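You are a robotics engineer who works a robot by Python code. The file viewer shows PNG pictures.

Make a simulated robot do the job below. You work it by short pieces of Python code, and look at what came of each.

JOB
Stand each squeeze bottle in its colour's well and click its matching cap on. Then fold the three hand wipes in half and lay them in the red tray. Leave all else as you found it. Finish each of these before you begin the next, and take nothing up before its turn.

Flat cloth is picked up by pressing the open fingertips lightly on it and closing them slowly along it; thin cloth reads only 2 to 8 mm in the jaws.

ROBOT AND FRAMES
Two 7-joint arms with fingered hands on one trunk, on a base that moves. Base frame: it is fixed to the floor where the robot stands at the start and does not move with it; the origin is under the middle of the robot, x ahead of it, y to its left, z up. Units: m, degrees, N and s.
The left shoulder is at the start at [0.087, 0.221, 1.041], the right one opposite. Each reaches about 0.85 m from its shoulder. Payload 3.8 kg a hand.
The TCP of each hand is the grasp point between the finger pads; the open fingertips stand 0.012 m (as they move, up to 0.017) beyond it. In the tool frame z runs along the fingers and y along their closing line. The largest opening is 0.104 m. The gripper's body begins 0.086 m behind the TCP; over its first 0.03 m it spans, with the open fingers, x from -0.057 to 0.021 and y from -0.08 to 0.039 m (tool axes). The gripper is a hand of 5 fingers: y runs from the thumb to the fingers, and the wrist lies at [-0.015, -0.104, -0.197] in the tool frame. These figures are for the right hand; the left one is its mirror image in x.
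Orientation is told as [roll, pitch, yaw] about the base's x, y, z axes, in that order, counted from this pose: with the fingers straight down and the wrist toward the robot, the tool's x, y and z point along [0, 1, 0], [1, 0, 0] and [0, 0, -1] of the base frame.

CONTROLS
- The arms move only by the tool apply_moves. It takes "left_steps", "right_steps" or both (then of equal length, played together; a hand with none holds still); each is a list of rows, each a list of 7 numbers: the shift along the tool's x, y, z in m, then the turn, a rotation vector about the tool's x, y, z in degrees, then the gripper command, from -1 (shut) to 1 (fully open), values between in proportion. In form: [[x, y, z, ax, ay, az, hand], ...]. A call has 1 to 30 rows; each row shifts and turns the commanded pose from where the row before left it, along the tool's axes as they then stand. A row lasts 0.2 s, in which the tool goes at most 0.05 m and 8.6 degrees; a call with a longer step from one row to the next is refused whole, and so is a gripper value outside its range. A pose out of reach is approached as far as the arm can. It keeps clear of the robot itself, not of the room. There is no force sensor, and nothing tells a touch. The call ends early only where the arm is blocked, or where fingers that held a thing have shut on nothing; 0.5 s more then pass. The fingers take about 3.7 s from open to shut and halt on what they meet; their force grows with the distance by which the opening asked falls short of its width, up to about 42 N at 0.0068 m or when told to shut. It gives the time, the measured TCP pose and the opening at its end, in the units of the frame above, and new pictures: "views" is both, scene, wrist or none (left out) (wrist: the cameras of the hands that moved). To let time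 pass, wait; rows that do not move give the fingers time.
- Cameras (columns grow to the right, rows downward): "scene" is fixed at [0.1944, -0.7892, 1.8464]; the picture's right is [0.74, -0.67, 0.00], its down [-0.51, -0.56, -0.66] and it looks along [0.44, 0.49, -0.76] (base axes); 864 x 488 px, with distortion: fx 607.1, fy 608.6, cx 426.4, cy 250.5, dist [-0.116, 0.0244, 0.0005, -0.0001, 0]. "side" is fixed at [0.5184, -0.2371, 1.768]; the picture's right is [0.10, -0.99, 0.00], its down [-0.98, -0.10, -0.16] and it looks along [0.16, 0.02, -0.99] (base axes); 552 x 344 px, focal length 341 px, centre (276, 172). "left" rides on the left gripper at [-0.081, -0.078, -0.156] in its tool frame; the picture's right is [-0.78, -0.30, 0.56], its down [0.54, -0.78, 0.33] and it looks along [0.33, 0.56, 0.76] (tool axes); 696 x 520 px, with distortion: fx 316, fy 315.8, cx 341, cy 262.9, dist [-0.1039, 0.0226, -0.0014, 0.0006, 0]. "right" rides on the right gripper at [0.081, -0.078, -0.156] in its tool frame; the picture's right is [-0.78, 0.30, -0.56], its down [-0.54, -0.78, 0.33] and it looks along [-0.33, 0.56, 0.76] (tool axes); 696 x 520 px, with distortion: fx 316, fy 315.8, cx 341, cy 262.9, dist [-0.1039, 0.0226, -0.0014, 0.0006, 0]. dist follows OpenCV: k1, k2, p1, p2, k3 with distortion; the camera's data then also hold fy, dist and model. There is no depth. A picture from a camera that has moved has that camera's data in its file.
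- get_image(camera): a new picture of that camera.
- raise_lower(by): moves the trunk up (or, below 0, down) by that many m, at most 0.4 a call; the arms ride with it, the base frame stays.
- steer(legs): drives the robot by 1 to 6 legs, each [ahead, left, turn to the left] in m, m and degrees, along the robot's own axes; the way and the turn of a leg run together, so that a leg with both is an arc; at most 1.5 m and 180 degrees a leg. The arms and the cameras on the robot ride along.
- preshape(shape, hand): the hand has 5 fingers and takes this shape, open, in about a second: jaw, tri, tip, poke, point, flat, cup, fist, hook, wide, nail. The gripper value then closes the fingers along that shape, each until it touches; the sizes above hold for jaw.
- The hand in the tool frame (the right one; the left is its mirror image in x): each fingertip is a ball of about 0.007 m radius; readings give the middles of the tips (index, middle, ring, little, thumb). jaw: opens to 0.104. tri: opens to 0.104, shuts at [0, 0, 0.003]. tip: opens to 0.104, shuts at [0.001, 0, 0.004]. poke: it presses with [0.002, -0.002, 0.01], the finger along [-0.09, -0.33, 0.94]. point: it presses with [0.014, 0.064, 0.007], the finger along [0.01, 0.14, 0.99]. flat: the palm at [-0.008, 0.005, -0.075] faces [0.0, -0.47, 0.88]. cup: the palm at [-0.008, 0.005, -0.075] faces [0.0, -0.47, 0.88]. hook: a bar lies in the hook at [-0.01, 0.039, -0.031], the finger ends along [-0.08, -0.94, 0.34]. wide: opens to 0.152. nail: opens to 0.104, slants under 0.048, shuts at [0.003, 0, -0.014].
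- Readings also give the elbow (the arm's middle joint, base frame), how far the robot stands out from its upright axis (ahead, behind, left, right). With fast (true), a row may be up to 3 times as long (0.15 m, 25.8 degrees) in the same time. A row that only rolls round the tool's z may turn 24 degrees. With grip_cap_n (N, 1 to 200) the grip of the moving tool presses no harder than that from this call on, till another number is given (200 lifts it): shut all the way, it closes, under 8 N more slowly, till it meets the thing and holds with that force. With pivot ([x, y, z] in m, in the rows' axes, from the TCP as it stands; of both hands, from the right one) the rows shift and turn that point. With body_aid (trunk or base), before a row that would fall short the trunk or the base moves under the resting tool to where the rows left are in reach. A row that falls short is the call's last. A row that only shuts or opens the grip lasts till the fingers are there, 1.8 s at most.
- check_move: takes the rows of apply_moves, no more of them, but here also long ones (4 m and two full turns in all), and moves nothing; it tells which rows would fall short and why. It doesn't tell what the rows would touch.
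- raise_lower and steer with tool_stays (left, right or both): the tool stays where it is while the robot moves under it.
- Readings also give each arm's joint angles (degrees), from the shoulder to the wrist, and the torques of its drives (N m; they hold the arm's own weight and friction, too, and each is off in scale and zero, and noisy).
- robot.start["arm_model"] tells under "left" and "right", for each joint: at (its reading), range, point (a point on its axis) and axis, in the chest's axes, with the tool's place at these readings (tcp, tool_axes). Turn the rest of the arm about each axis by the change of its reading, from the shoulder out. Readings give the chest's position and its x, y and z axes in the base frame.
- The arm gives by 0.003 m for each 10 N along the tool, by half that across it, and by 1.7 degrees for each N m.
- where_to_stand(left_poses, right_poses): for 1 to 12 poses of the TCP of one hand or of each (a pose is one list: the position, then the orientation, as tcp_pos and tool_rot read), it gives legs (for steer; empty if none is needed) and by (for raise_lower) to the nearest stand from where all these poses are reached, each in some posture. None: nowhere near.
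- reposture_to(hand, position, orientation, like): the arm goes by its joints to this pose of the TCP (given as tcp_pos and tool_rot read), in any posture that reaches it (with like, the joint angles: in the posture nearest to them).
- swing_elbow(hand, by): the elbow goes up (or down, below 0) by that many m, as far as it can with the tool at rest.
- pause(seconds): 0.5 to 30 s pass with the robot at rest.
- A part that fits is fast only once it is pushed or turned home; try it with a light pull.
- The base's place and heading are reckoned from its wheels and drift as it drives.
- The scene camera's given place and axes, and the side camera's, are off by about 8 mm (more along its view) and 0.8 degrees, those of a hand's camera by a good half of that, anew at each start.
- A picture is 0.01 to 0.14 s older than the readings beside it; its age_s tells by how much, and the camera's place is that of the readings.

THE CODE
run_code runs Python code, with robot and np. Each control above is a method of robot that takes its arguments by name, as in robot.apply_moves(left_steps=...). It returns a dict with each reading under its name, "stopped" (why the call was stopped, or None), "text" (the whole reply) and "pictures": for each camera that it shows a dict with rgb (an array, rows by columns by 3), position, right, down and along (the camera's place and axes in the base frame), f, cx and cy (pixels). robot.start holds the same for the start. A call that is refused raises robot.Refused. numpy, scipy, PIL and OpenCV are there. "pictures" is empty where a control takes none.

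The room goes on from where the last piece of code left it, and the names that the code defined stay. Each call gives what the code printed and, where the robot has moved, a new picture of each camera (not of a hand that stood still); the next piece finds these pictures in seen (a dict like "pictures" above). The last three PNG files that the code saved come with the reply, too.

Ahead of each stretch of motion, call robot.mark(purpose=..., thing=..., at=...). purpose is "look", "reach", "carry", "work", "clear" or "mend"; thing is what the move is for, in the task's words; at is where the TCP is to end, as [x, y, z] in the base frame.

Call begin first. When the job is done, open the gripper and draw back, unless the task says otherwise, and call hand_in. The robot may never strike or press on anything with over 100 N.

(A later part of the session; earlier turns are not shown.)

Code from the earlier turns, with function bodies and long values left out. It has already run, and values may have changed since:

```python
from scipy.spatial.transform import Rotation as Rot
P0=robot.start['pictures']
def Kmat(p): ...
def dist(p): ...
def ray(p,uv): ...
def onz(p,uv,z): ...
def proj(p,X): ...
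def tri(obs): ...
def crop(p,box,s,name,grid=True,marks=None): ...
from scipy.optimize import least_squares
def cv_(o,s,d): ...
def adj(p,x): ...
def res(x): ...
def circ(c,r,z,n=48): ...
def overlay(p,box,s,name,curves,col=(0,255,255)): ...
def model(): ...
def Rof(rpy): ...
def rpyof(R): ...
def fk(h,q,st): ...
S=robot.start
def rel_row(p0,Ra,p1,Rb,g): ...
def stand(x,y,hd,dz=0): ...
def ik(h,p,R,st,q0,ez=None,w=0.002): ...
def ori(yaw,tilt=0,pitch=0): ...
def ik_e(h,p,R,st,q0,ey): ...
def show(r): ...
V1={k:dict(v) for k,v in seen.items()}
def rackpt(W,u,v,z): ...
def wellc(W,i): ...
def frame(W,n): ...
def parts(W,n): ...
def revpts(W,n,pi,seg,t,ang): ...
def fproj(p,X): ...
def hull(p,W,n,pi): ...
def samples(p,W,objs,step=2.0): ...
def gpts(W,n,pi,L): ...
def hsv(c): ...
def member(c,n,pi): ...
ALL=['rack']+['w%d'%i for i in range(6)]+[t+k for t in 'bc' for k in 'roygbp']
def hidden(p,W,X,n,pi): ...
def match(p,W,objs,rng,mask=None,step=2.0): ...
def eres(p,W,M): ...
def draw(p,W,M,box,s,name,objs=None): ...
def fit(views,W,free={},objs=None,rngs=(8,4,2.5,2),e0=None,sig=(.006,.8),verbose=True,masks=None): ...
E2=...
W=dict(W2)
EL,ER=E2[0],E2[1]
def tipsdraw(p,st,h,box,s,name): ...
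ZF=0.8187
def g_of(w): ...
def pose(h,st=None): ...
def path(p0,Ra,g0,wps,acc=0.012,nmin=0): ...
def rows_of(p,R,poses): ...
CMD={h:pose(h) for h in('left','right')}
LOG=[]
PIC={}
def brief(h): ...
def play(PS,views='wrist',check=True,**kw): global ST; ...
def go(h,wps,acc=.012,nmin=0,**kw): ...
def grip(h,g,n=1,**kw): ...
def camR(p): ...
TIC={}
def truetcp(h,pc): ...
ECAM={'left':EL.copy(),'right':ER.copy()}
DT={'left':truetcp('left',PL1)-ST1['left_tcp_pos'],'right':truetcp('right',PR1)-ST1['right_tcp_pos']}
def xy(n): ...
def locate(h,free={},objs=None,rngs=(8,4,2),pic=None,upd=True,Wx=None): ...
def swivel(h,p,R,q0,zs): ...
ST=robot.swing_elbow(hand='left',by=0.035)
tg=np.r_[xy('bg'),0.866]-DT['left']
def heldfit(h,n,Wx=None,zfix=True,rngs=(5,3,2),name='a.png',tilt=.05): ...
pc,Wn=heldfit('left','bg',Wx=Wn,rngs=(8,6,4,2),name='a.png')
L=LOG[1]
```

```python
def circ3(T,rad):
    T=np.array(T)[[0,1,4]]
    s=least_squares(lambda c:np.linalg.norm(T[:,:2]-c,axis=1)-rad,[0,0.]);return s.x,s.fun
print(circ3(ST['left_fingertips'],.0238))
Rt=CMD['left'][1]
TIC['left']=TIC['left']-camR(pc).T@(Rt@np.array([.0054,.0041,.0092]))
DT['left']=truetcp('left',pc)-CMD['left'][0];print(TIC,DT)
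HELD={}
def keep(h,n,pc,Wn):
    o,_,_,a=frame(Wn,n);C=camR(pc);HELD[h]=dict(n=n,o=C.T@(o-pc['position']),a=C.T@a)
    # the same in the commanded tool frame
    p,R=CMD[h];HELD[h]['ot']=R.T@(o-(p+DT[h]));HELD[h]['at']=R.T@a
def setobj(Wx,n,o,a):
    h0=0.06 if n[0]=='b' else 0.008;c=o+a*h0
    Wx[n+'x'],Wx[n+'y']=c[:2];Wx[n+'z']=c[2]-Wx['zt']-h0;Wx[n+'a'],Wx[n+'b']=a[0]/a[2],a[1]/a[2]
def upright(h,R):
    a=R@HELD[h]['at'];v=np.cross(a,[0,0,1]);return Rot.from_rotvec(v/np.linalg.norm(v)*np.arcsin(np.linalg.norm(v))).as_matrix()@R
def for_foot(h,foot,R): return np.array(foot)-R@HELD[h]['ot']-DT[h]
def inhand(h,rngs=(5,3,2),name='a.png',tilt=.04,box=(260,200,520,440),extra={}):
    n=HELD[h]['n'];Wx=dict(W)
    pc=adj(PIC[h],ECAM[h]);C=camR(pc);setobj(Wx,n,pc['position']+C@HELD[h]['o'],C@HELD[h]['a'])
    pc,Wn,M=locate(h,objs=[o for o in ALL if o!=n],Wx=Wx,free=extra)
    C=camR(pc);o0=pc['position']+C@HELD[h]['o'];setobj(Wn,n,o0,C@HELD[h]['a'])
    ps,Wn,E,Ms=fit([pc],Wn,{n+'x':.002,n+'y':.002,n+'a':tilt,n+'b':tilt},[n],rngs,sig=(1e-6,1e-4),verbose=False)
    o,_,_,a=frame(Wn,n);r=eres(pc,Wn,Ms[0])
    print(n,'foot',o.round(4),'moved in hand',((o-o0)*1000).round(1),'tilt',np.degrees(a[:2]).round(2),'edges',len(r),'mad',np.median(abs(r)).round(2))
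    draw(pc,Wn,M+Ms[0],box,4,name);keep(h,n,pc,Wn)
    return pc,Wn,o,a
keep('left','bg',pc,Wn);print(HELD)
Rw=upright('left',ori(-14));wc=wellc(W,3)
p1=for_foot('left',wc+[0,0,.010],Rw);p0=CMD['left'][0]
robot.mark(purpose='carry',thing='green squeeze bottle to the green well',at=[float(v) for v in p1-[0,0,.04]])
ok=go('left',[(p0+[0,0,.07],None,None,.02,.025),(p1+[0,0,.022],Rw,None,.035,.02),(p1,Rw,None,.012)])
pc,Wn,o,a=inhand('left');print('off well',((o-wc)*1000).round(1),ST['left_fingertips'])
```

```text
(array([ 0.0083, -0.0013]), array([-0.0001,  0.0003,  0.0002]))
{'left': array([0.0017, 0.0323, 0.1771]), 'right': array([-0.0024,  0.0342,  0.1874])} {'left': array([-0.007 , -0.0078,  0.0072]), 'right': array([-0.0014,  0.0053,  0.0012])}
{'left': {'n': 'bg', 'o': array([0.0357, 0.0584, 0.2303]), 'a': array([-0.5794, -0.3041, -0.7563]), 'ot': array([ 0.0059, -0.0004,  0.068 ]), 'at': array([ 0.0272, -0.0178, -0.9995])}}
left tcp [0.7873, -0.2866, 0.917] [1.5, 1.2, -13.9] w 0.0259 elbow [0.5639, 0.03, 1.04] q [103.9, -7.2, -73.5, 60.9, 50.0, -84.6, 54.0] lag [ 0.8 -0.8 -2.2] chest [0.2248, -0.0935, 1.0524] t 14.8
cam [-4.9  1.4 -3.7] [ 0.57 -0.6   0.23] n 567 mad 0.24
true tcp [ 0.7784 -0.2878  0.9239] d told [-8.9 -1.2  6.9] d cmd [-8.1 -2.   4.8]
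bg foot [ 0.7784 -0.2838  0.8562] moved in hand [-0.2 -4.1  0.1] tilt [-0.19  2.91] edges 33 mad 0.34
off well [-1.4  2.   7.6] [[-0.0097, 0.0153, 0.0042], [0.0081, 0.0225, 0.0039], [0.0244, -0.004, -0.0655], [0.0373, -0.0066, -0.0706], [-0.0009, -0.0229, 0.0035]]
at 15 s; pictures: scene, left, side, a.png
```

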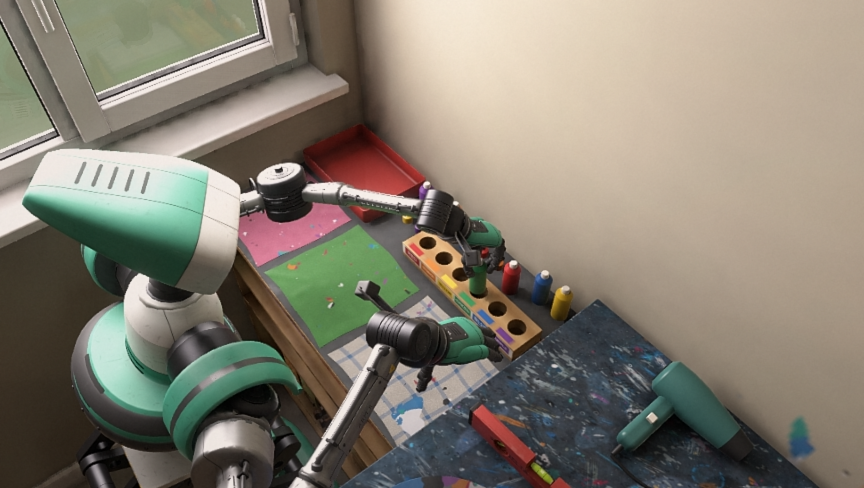

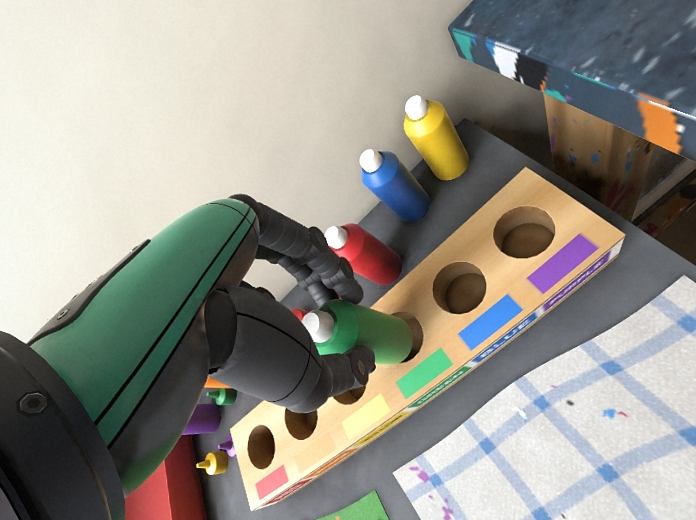

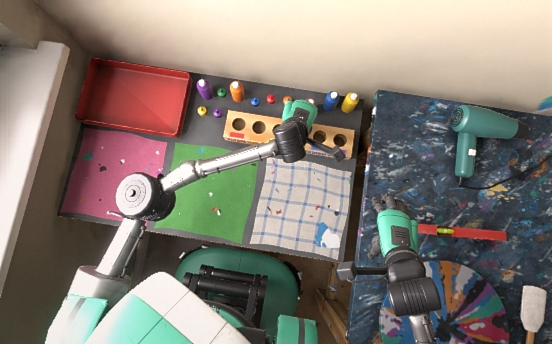

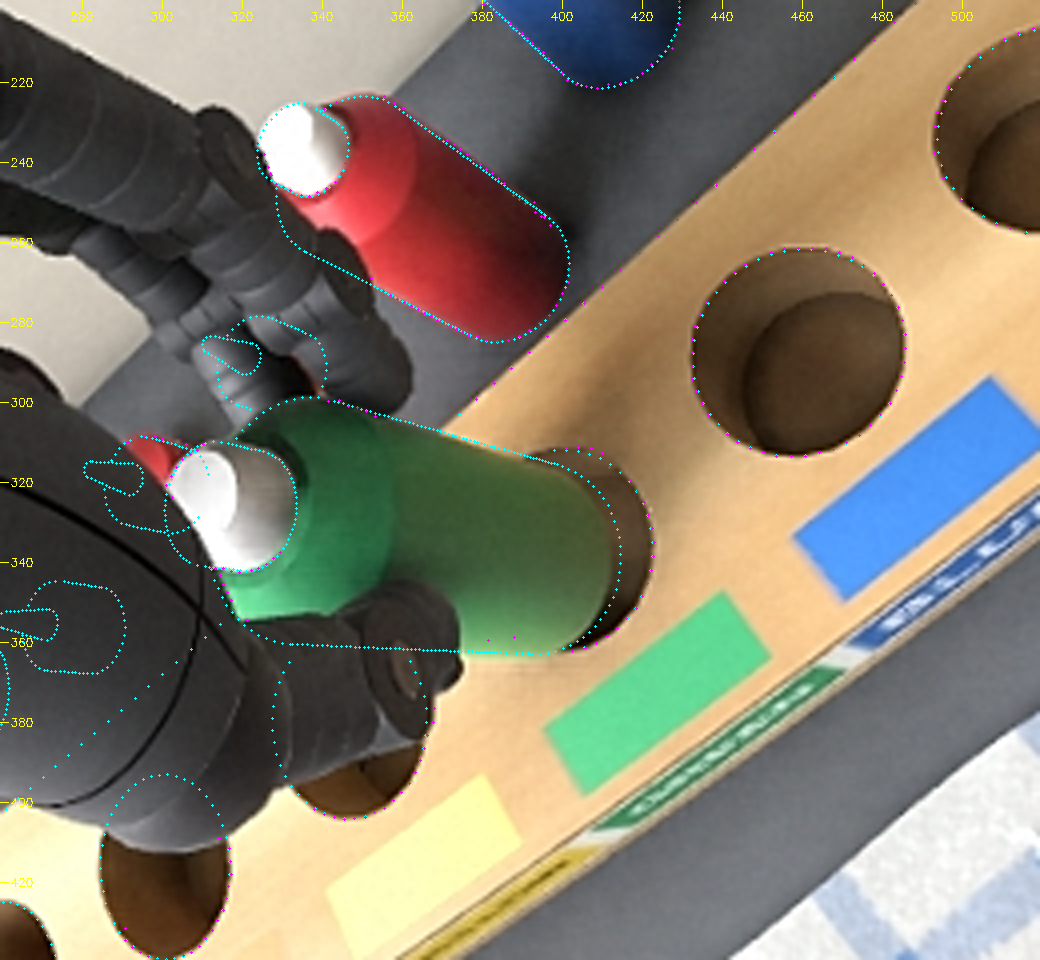

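```python
HUE=dict(r=(358,18),o=(27,11),y=(50,11),g=(120,48),b=(215,30),p=(290,45))
SAT=dict(r=.5,o=.62,y=.55,g=.28,b=.3,p=.25)
def member(c,n,pi):
    H=hsv(c);h,s,v=H[...,0],H[...,1],H[...,2]
    if n=='rack' or n[0]=='w': return (abs(h-35)<16)&(s>.2)&(s<.68)&(v>.35)
    if n[0]=='b' and pi==1: return (s<.2)&(v>.5)
    h0,dh=HUE[n[1]];return (abs((h-h0+180)%360-180)<dh)&(s>SAT[n[1]])&(v>.1)
def parts(W,n):
    if n[0]=='b': return [[(W['Rb'],0.001),(W['Rb'],W['hb']),(W['Rn']+.002,W['hs'])],[(W['Rn'],W['hs']),(W['Rn'],W['hm']),(W['Rt'],W['hn'])]]
    return [[(W['Rc'],0.0),(W['Rc'],W['hc']),(W['rz0'],W['hc']+.002)],[(W['rz0'],W['hc']+.002),(W['rz1'],W['hz'])]]
W.update(Rt=.0058,hm=.083,hn=.089,Rn=.0083)
fr=dict(Rb=.001,hb=.002,hs=.002,Rn=.001,hm=.003,Rt=.001,hn=.002,Rc=.001,hc=.002,hz=.002,rw=.001,zt=.001)
for k in 'roygbp':
    for t in 'bc': fr[t+k+'x']=.001;fr[t+k+'y']=.001
ps,W3,E3,Ms=fit([LOG[0]['pic'],LOG[1]['pic'],V1['left'],V1['right'],P0['right']],W,fr,rngs=(3,2),e0=[LOG[0]['E'],LOG[1]['E'],EL,ER,E2[3]],sig=(.004,.5))
for k in fr: print(k,round(W3[k],4),round((W3[k]-W[k])*1000,1),end=' | ')
draw(ps[1],W3,Ms[1],(290,100,480,370),4,'b.png')
W3.pop('_sd');W=W3
# redo the pick picture, then the present one
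Lp=LOG[3];Wx=dict(W);Wx.update(bgx=.7640,bgy=-.0295,bga=-.014,bgb=.029)
ps,Wp,Ep,Mp=fit([Lp['pic']],Wx,dict(bgx=.003,bgy=.003,bga=.05,bgb=.05),rngs=(4,2),e0=[Lp['E']]);o,_,_,a=frame(Wp,'bg');print(o,np.degrees(a[:2]))
C=camR(ps[0]);HELD['left'].update(o=C.T@(o-ps[0]['position']),a=C.T@a)
pc,Wn,o,a=inhand('left',rngs=(7,4,2));print('off well',((o-wc)*1000).round(1))
```

```text
cam [-5.8 -2.5 -3. ] [ 0.32 -0.85  0.3 ] n 712 mad 0.14
cam [-5.7 -2.3 -2.9] [ 0.32 -0.85  0.21] n 720 mad 0.17
cam [-5.1 -3.2 -4. ] [ 0.4  -0.69  0.35] n 734 mad 0.15
cam [-3.6  2.   1.2] [ 0.21 -0.1   0.25] n 653 mad 0.19
cam [-0.5  2.3 -0.1] [ 0.11 -0.18  0.08] n 673 mad 0.23
Rb 0.0175 0.3 | hb 0.069 -0.7 | hs 0.0792 -0.3 | Rn 0.0083 0.0 | hm 0.086 3.0 | Rt 0.0067 0.9 | hn 0.0887 -0.3 | Rc 0.012 0.0 | hc 0.0161 0.2 | hz 0.0332 -0.4 | rw 0.0191 0.2 | zt 0.8089 0.8 | brx 0.8564 -0.1 | bry -0.3062 -0.3 | crx 0.8842 -0.3 | cry -0.196 0.2 | box 0.8869 0.2 | boy -0.1 -0.1 | cox 0.8832 -0.2 | coy -0.2435 0.3 | byx 0.8856 0.2 | byy -0.4211 -0.3 | cyx 0.8285 -0.3 | cyy -0.0018 0.1 | bgx 0.7691 -0.5 | bgy -0.0319 -0.1 | cgx 0.8892 -0.2 | cgy -0.0511 0.0 | bbx 0.8842 -0.1 | bby -0.368 -0.3 | cbx 0.8712 -0.2 | cby -0.1508 0.2 | bpx 0.8837 0.1 | bpy -0.0085 0.4 | cpx 0.8268 -0.4 | cpy -0.0472 0.1 | cam [-5.8 -2.4 -2.7] [ 0.34 -0.85  0.23] n 669 mad 0.17
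[ 0.7648 -0.0313  0.8089] [-1.0821  1.8617]
cam [-6.4  1.3 -4. ] [ 0.57 -0.93  0.25] n 590 mad 0.18
true tcp [ 0.7777 -0.2879  0.9241] d told [-9.6 -1.3  7.1] d cmd [-8.8 -2.1  5. ]
bg foot [ 0.7787 -0.2819  0.8569] moved in hand [ 0.4 -1.9  0. ] tilt [-0.89  1.53] edges 81 mad 0.21
off well [-1.1  3.9  8.4]
at 15 s; pictures: b.png, a.png
```

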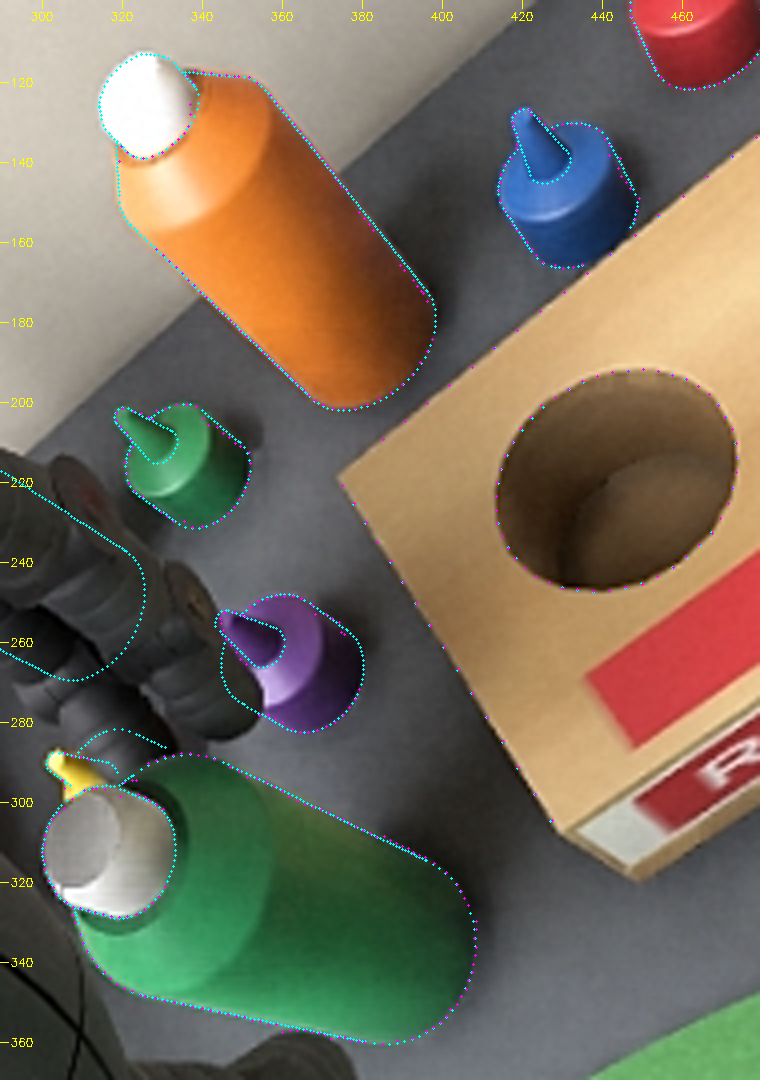

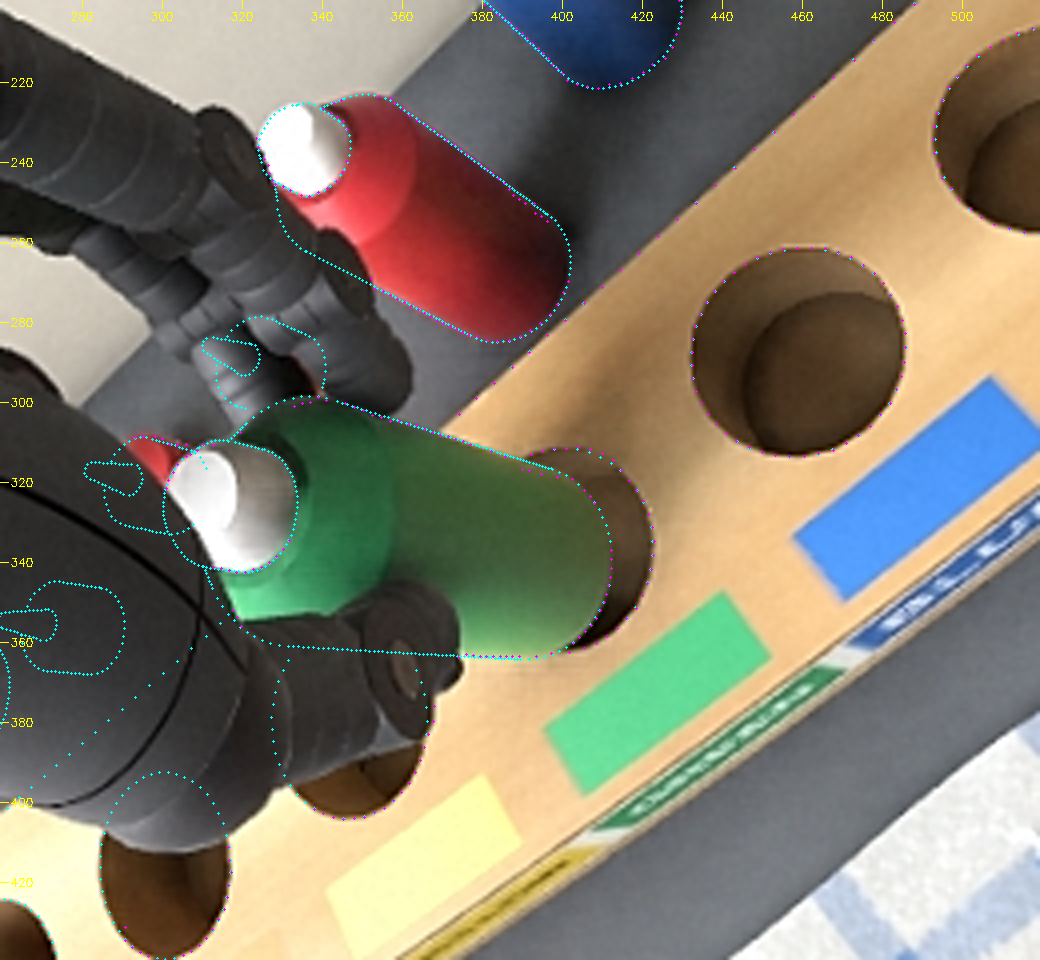

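```python
Rw=upright('left',CMD['left'][1]);wc=wellc(W,3)
ok=go('left',[(for_foot('left',wc+[0,0,.004],Rw),Rw,None,.004,.002),(for_foot('left',wc+[0,0,-.008],Rw),Rw,None,.005)])
pc,Wn,o,a=inhand('left');print('off well',((o-wc)*1000).round(1),ST['left_fingertips'])
```

```text
left tcp [0.789, -0.2922, 0.901] [2.7, 2.2, -13.8] w 0.0263 elbow [0.5611, 0.0221, 1.059] q [108.6, -8.7, -83.1, 56.9, 58.8, -79.8, 55.7] lag [ 0.3 -0.7 -1.6] chest [0.2244, -0.0935, 1.0527] t 16.1
cam [-6.6  1.9 -4. ] [ 0.59 -0.96  0.2 ] n 581 mad 0.19
true tcp [ 0.7798 -0.2932  0.9082] d told [-9.2 -1.   7.2] d cmd [-8.9 -1.8  5.5]
bg foot [ 0.7782 -0.2854  0.8411] moved in hand [-1.8  0.1  0. ] tilt [0.71 0.  ] edges 57 mad 0.27
off well [-1.6  0.3 -7.5] [[-0.0097, 0.0153, 0.0042], [0.0087, 0.0209, 0.0024], [0.0244, -0.004, -0.0655], [0.0373, -0.0066, -0.0706], [-0.0009, -0.0229, 0.0035]]
at 16 s; pictures: scene, left, side, a.png
```

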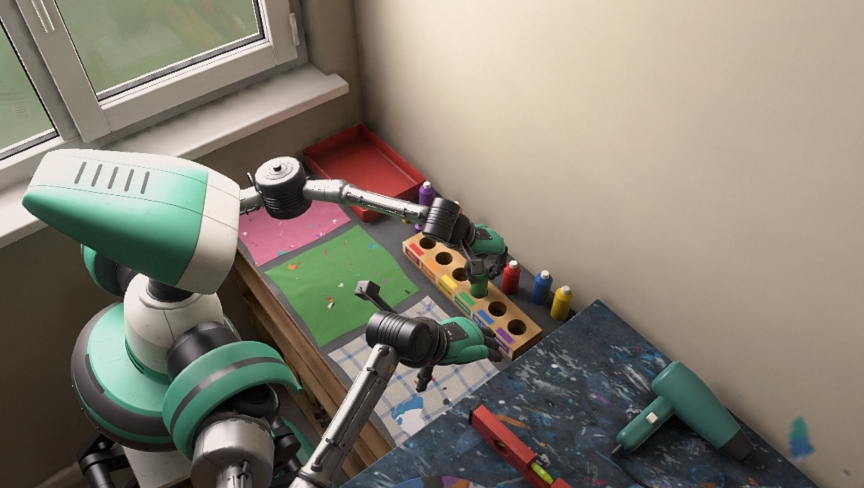

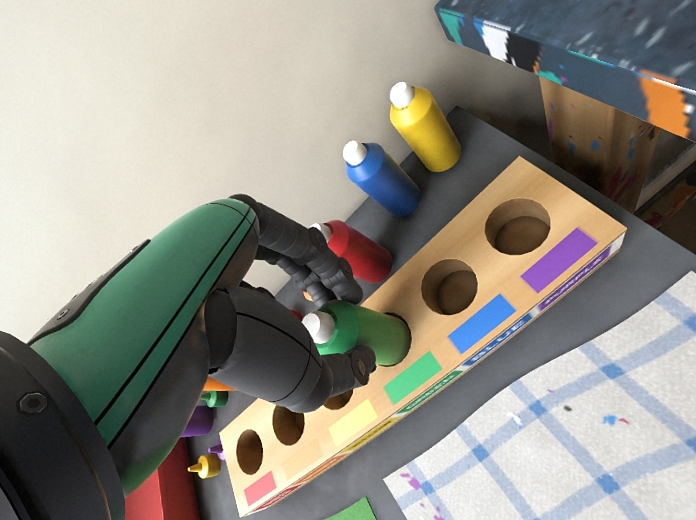

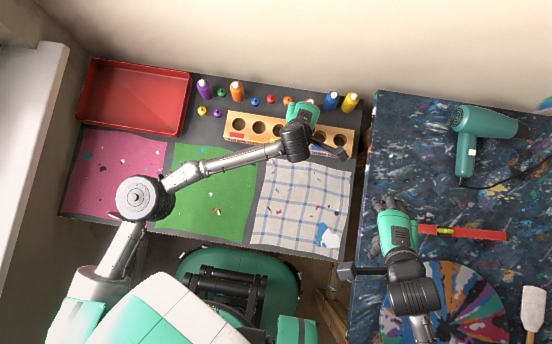

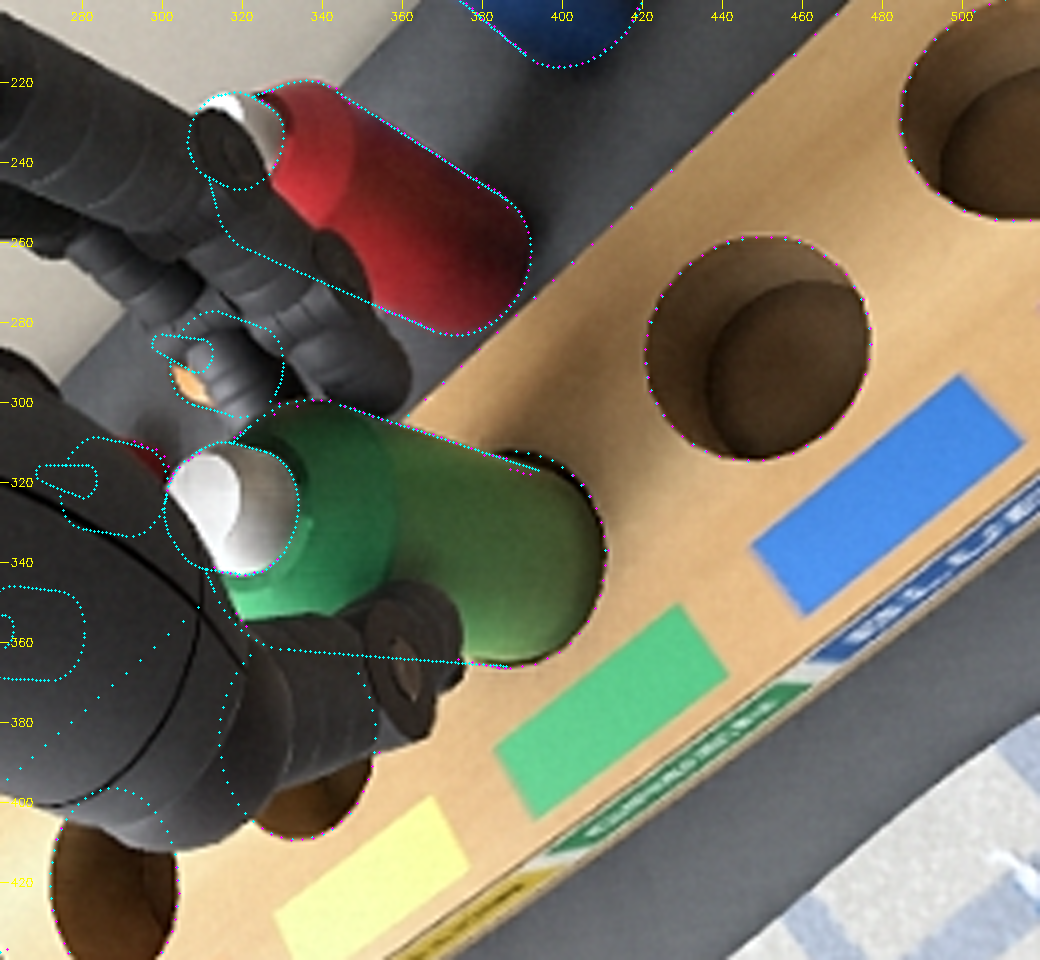

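```python
p,R=CMD['left']
ok=go('left',[(p+[.0008,0,ZF+.0003-o[2]],None,None,.008)],views=None)
robot.mark(purpose='clear',thing='green squeeze bottle',at=[float(v) for v in CMD['left'][0]])
grip('left',g_of(.048))
def seated(h,n,i):
    Wx=dict(W);setobj(Wx,n,np.r_[wellc(W,i)[:2],ZF],np.array([0,0,1.]))
    pc,Wn,M=locate(h,free={n+'x':.001,n+'y':.001,n+'z':.003},Wx=Wx,rngs=(5,3,2))
    print(n,'off well',((np.r_[Wn[n+'x'],Wn[n+'y']]-wellc(W,i)[:2])*1000).round(1),'foot z',round(Wn['zt']+Wn[n+'z'],4))
    draw(pc,Wn,M,(260,200,520,440),4,'a.png')
    for k in 'xyzab': W[n+k]=Wn[n+k]
    return pc
pc=seated('left','bg',3)
# finger joints from their discs in the hand picture
def camtool(h):
    p=P0[h];R=Rof(S[h+'_tool_rot']);q=dict(p)
    for k in('right','down','along'): q[k]=R.T@p[k]
    q['position']=-camR(q)@TIC[h];return q
ct=camtool('left');print(ct['position'])
for nm,uv in(('46 PIP',(310,224)),('46 DIP',(339,250)),('open PIP',(304,216)),('open DIP',(326,226)),('held PIP',(316,236)),('held DIP',(345,266))):
    d=ray(ct,uv);print(nm,(ct['position']+d*(-.0165-ct['position'][0])/d[0]).round(4))
```

```text
left tcp [0.7879, -0.2952, 0.8829] [2.7, 2.1, -14.1] w 0.0281 elbow [0.5599, 0.0229, 1.0591] q [108.6, -8.6, -87.2, 57.1, 60.8, -76.7, 57.4] lag [-1.6 -3.7  2.4] chest [0.223, -0.0936, 1.0536] t 17.2
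left tcp [0.7897, -0.2919, 0.8784] [2.8, 2.3, -13.9] w 0.0481 elbow [0.5611, 0.024, 1.0569] q [108.3, -8.2, -87.4, 57.4, 60.7, -76.7, 57.6] lag [ 0.2 -0.4 -2.1] chest [0.2241, -0.0934, 1.0539] t 18.8
cam [-6.3  2.1 -3.6] [ 0.58 -0.94  0.19] n 577 mad 0.19
true tcp [ 0.7804 -0.2929  0.886 ] d told [-9.3 -1.   7.6] d cmd [-9.  -1.4  5.5]
bg off well [-0.5  1.2] foot z 0.8176
[-0.075  -0.0728 -0.1465]
46 PIP [-0.0165  0.043  -0.0332]
46 DIP [-0.0165  0.036  -0.009 ]
open PIP [-0.0165  0.0469 -0.0369]
open DIP [-0.0165  0.0527 -0.0142]
held PIP [-0.0165  0.0352 -0.0311]
held DIP [-0.0165  0.024  -0.0093]
at 19 s; pictures: scene, left, side, a.png
```

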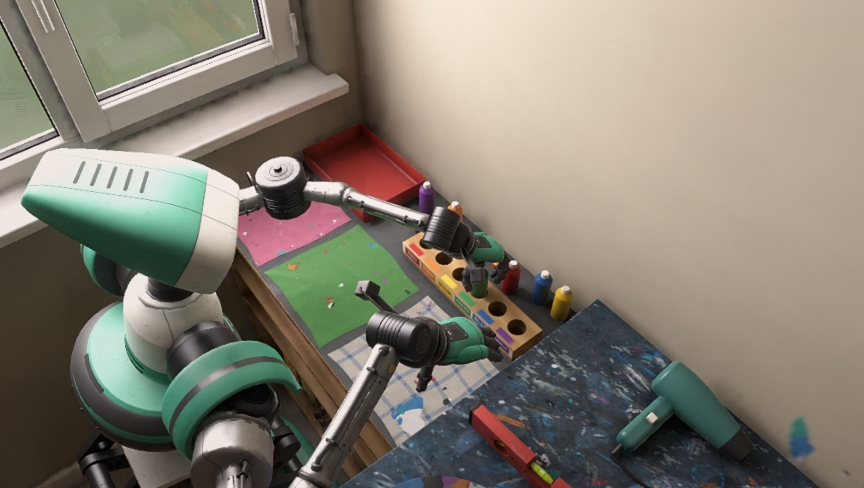

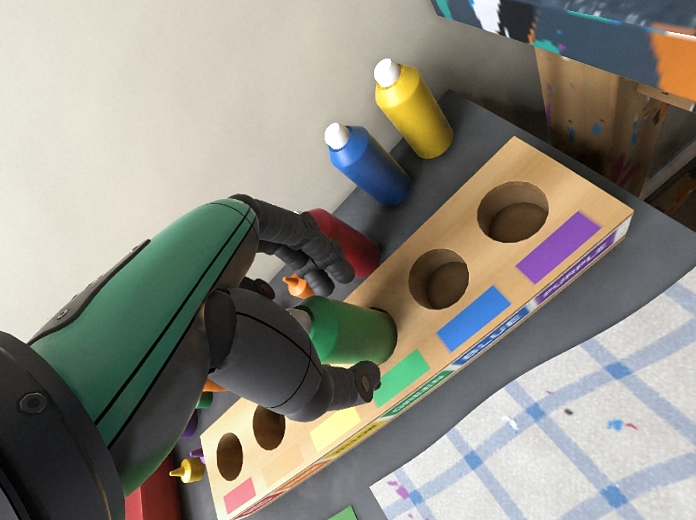

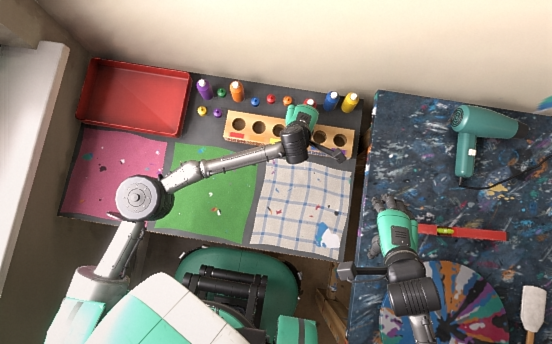

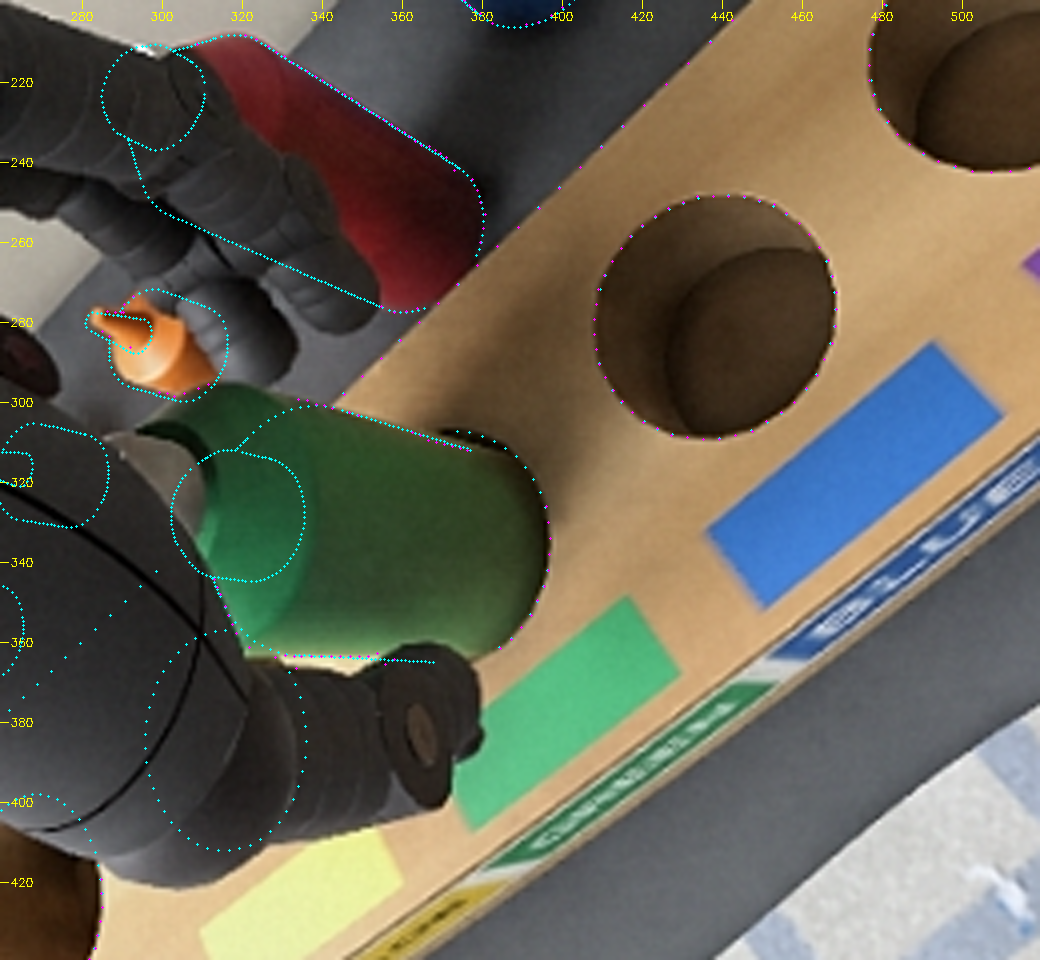

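```python
Wx=dict(W);setobj(Wx,'bg',np.r_[wellc(W,3)[:2],0.835],np.array([0,0,1.]))
ps,Wn,E,Ms=fit([PIC['left']],Wx,dict(bgx=.001,bgy=.001,bgz=.005,bga=.05,bgb=.05),rngs=(7,4,2),e0=[ECAM['left']])
o,_,_,a=frame(Wn,'bg');print(o,o-wellc(W,3),np.degrees(a[:2]))
draw(ps[0],Wn,Ms[0],(260,260,440,400),6,'a.png')
q=dict(ps[0]);q['rgb']=(255*(q['rgb']/255.)**.6).astype(np.uint8)
overlay(q,(395,170,560,320),7,'b.png',[circ(wellc(W,i),W['rw'],z) for i in(4,5) for z in(.8486,.8187)])
SC=adj(seen['scene'],E2[4])
draw(SC,Wn,[],(430,225,560,335),8,'c.png')
```

```text
cam [-6.3  2.  -3.6] [ 0.59 -0.95  0.19] n 590 mad 0.2
[ 0.7814 -0.283   0.836 ] [ 0.0015  0.0027 -0.0126] [-2.037  -1.3233]
at 19 s; pictures: a.png, b.png, c.png
```

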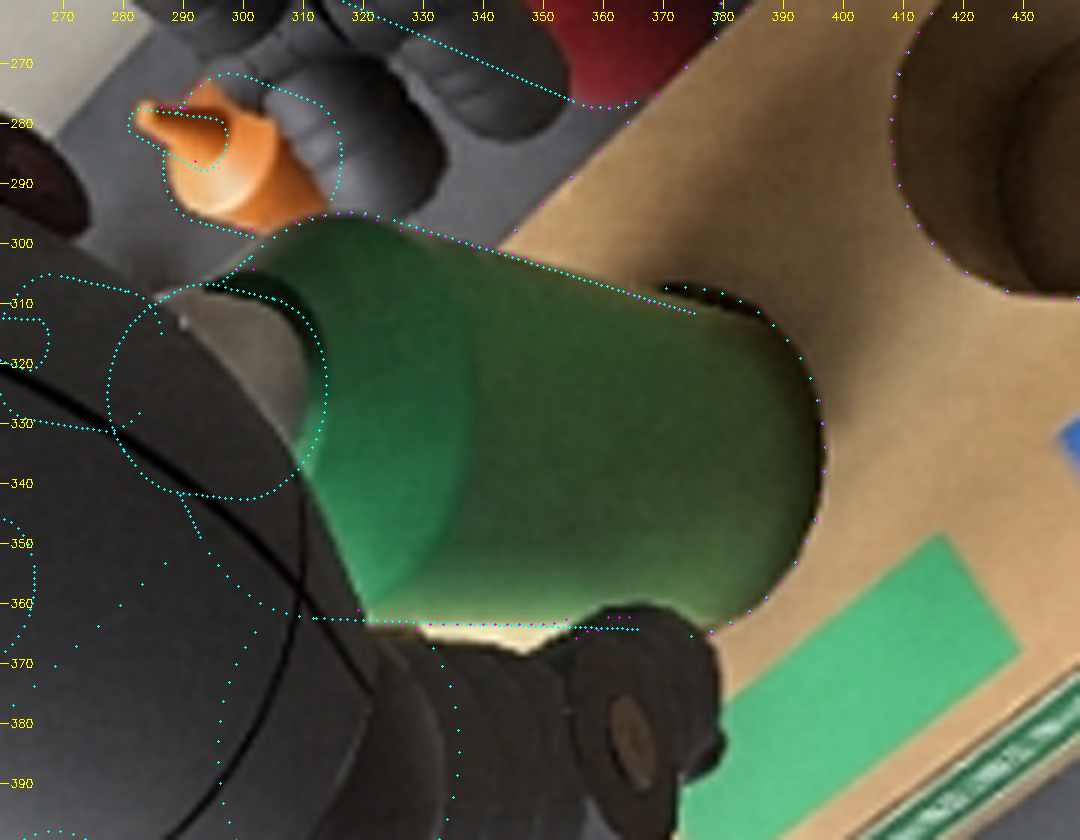

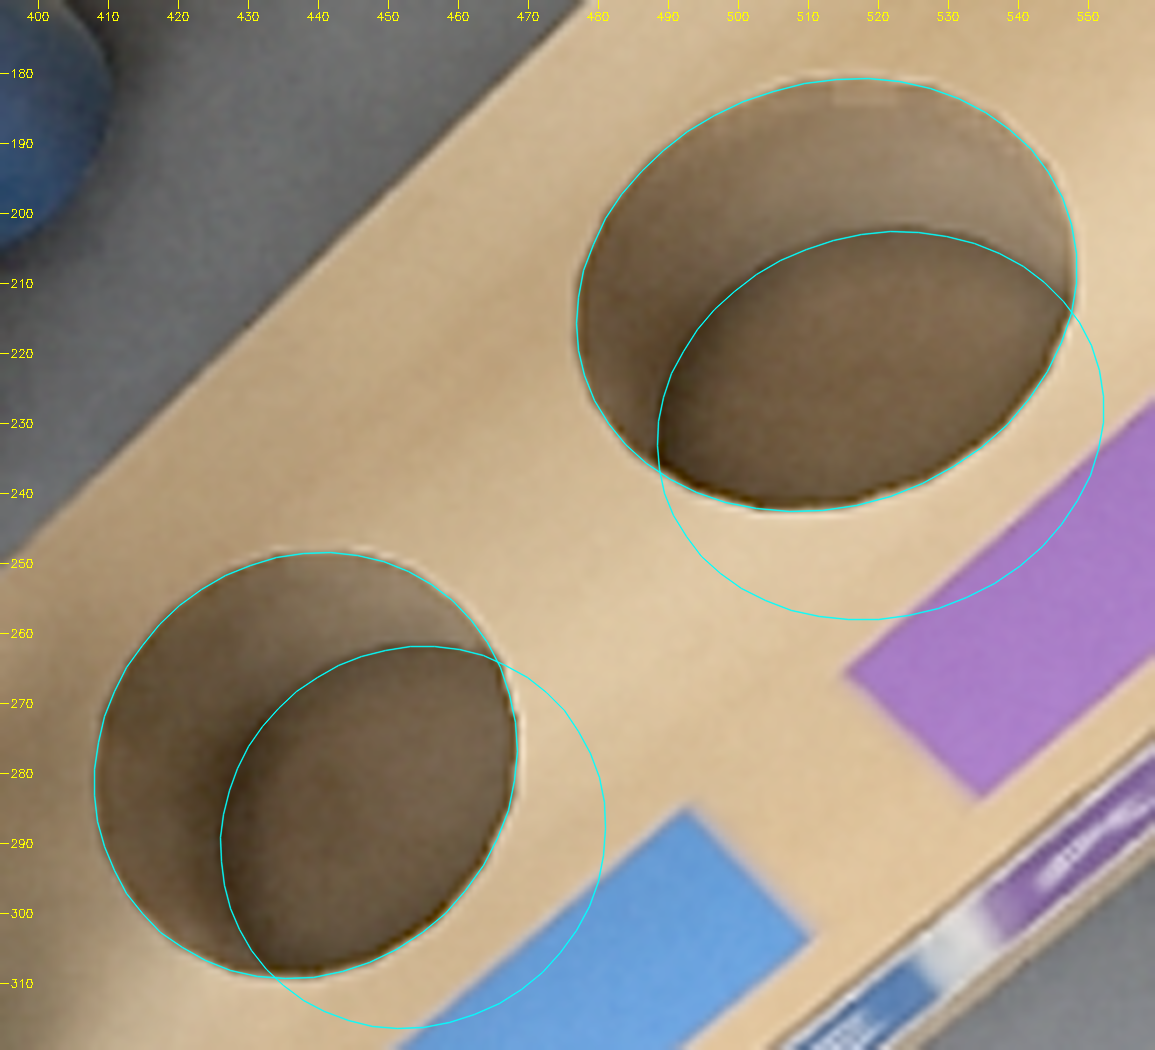

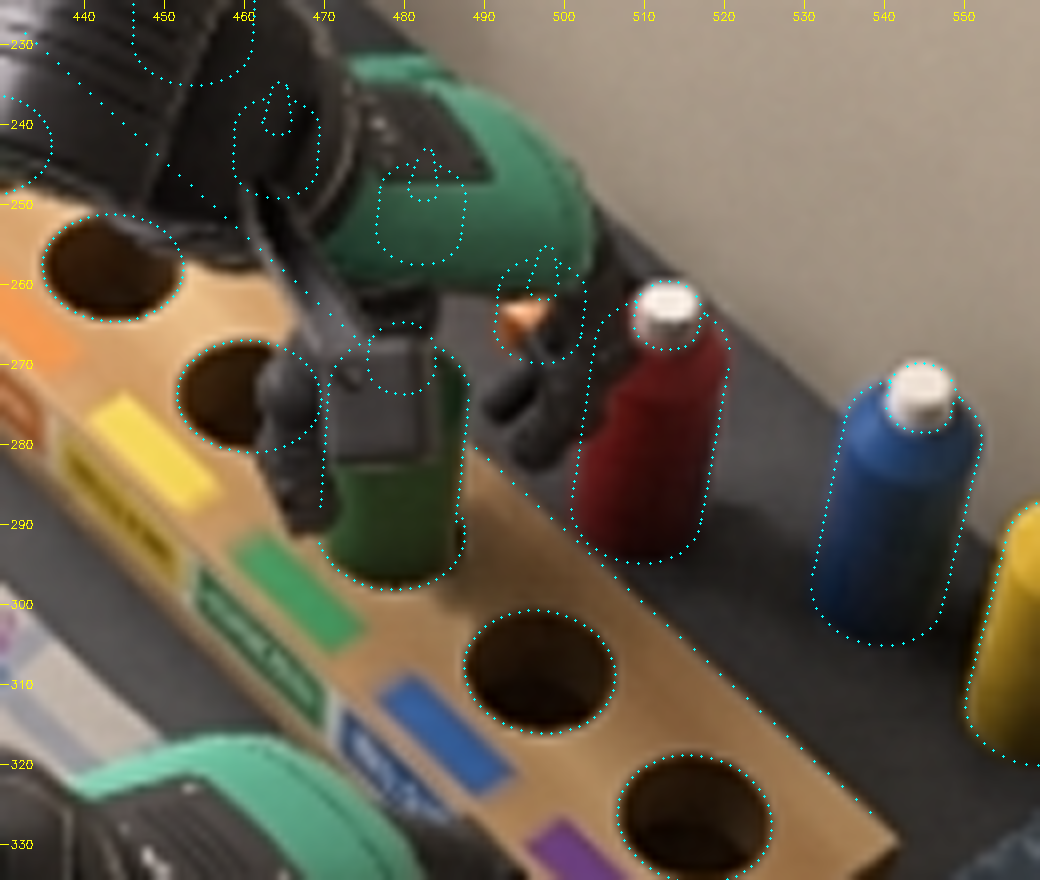

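```python
PIC['right']=robot.get_image(camera='right')['pictures']['right']
pl2=robot.get_image(camera='left')['pictures']['left']
ps,Wn,E,Ms=fit([pl2,PIC['right']],Wx,dict(bgx=.002,bgy=.002,bgz=.005,bga=.05,bgb=.05),rngs=(7,4,2),e0=[ECAM['left'],ECAM['right']])
o,_,_,a=frame(Wn,'bg');print(o,o-wellc(W,3),np.degrees(a[:2]))
crop(PIC['right'],(150,30,290,170),8,'a.png')
draw(ps[1],Wn,Ms[1],(150,30,290,170),8,'b.png')
q=dict(pl2);q['rgb']=(255*(q['rgb']/255.)**.5).astype(np.uint8)
crop(q,(240,250,420,410),7,'c.png')
print(ST['left_fingertips'])
for L in LOG: print(L['st']['clock'],L['st']['left_joint torques'])
```

```text
cam [-6.3  2.  -3.6] [ 0.58 -0.96  0.19] n 592 mad 0.2
cam [-3.8  1.8  0.7] [ 0.21 -0.16  0.26] n 561 mad 0.17
[ 0.7815 -0.283   0.8341] [ 0.0017  0.0028 -0.0145] [-1.9968 -1.2329]
[[-0.0092, 0.0307, 0.0041], [0.0073, 0.0304, 0.0043], [0.0249, -0.0067, -0.0558], [0.0363, -0.0077, -0.0623], [-0.0008, -0.0314, 0.003]]
7.4 [16.79, -1.3, 5.25, 3.96, -0.41, 0.59, -0.11]
9.6 [16.72, 0.0, 6.94, 3.63, -0.46, 0.46, -0.13]
11.3 [16.85, -0.35, 6.98, 3.56, -0.43, 0.42, -0.14]
11.3 [16.85, -0.35, 6.98, 3.56, -0.43, 0.42, -0.14]
14.8 [18.46, -0.63, 7.09, 2.47, -0.63, 0.41, -0.13]
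14.8 [18.46, -0.63, 7.09, 2.47, -0.63, 0.41, -0.13]
16.1 [18.9, -0.01, 6.68, 1.19, -0.58, 0.42, -0.06]
18.8 [18.64, -1.1, 6.84, 0.52, -0.51, 0.33, -0.14]
at 19 s; pictures: a.png, b.png, c.png
```

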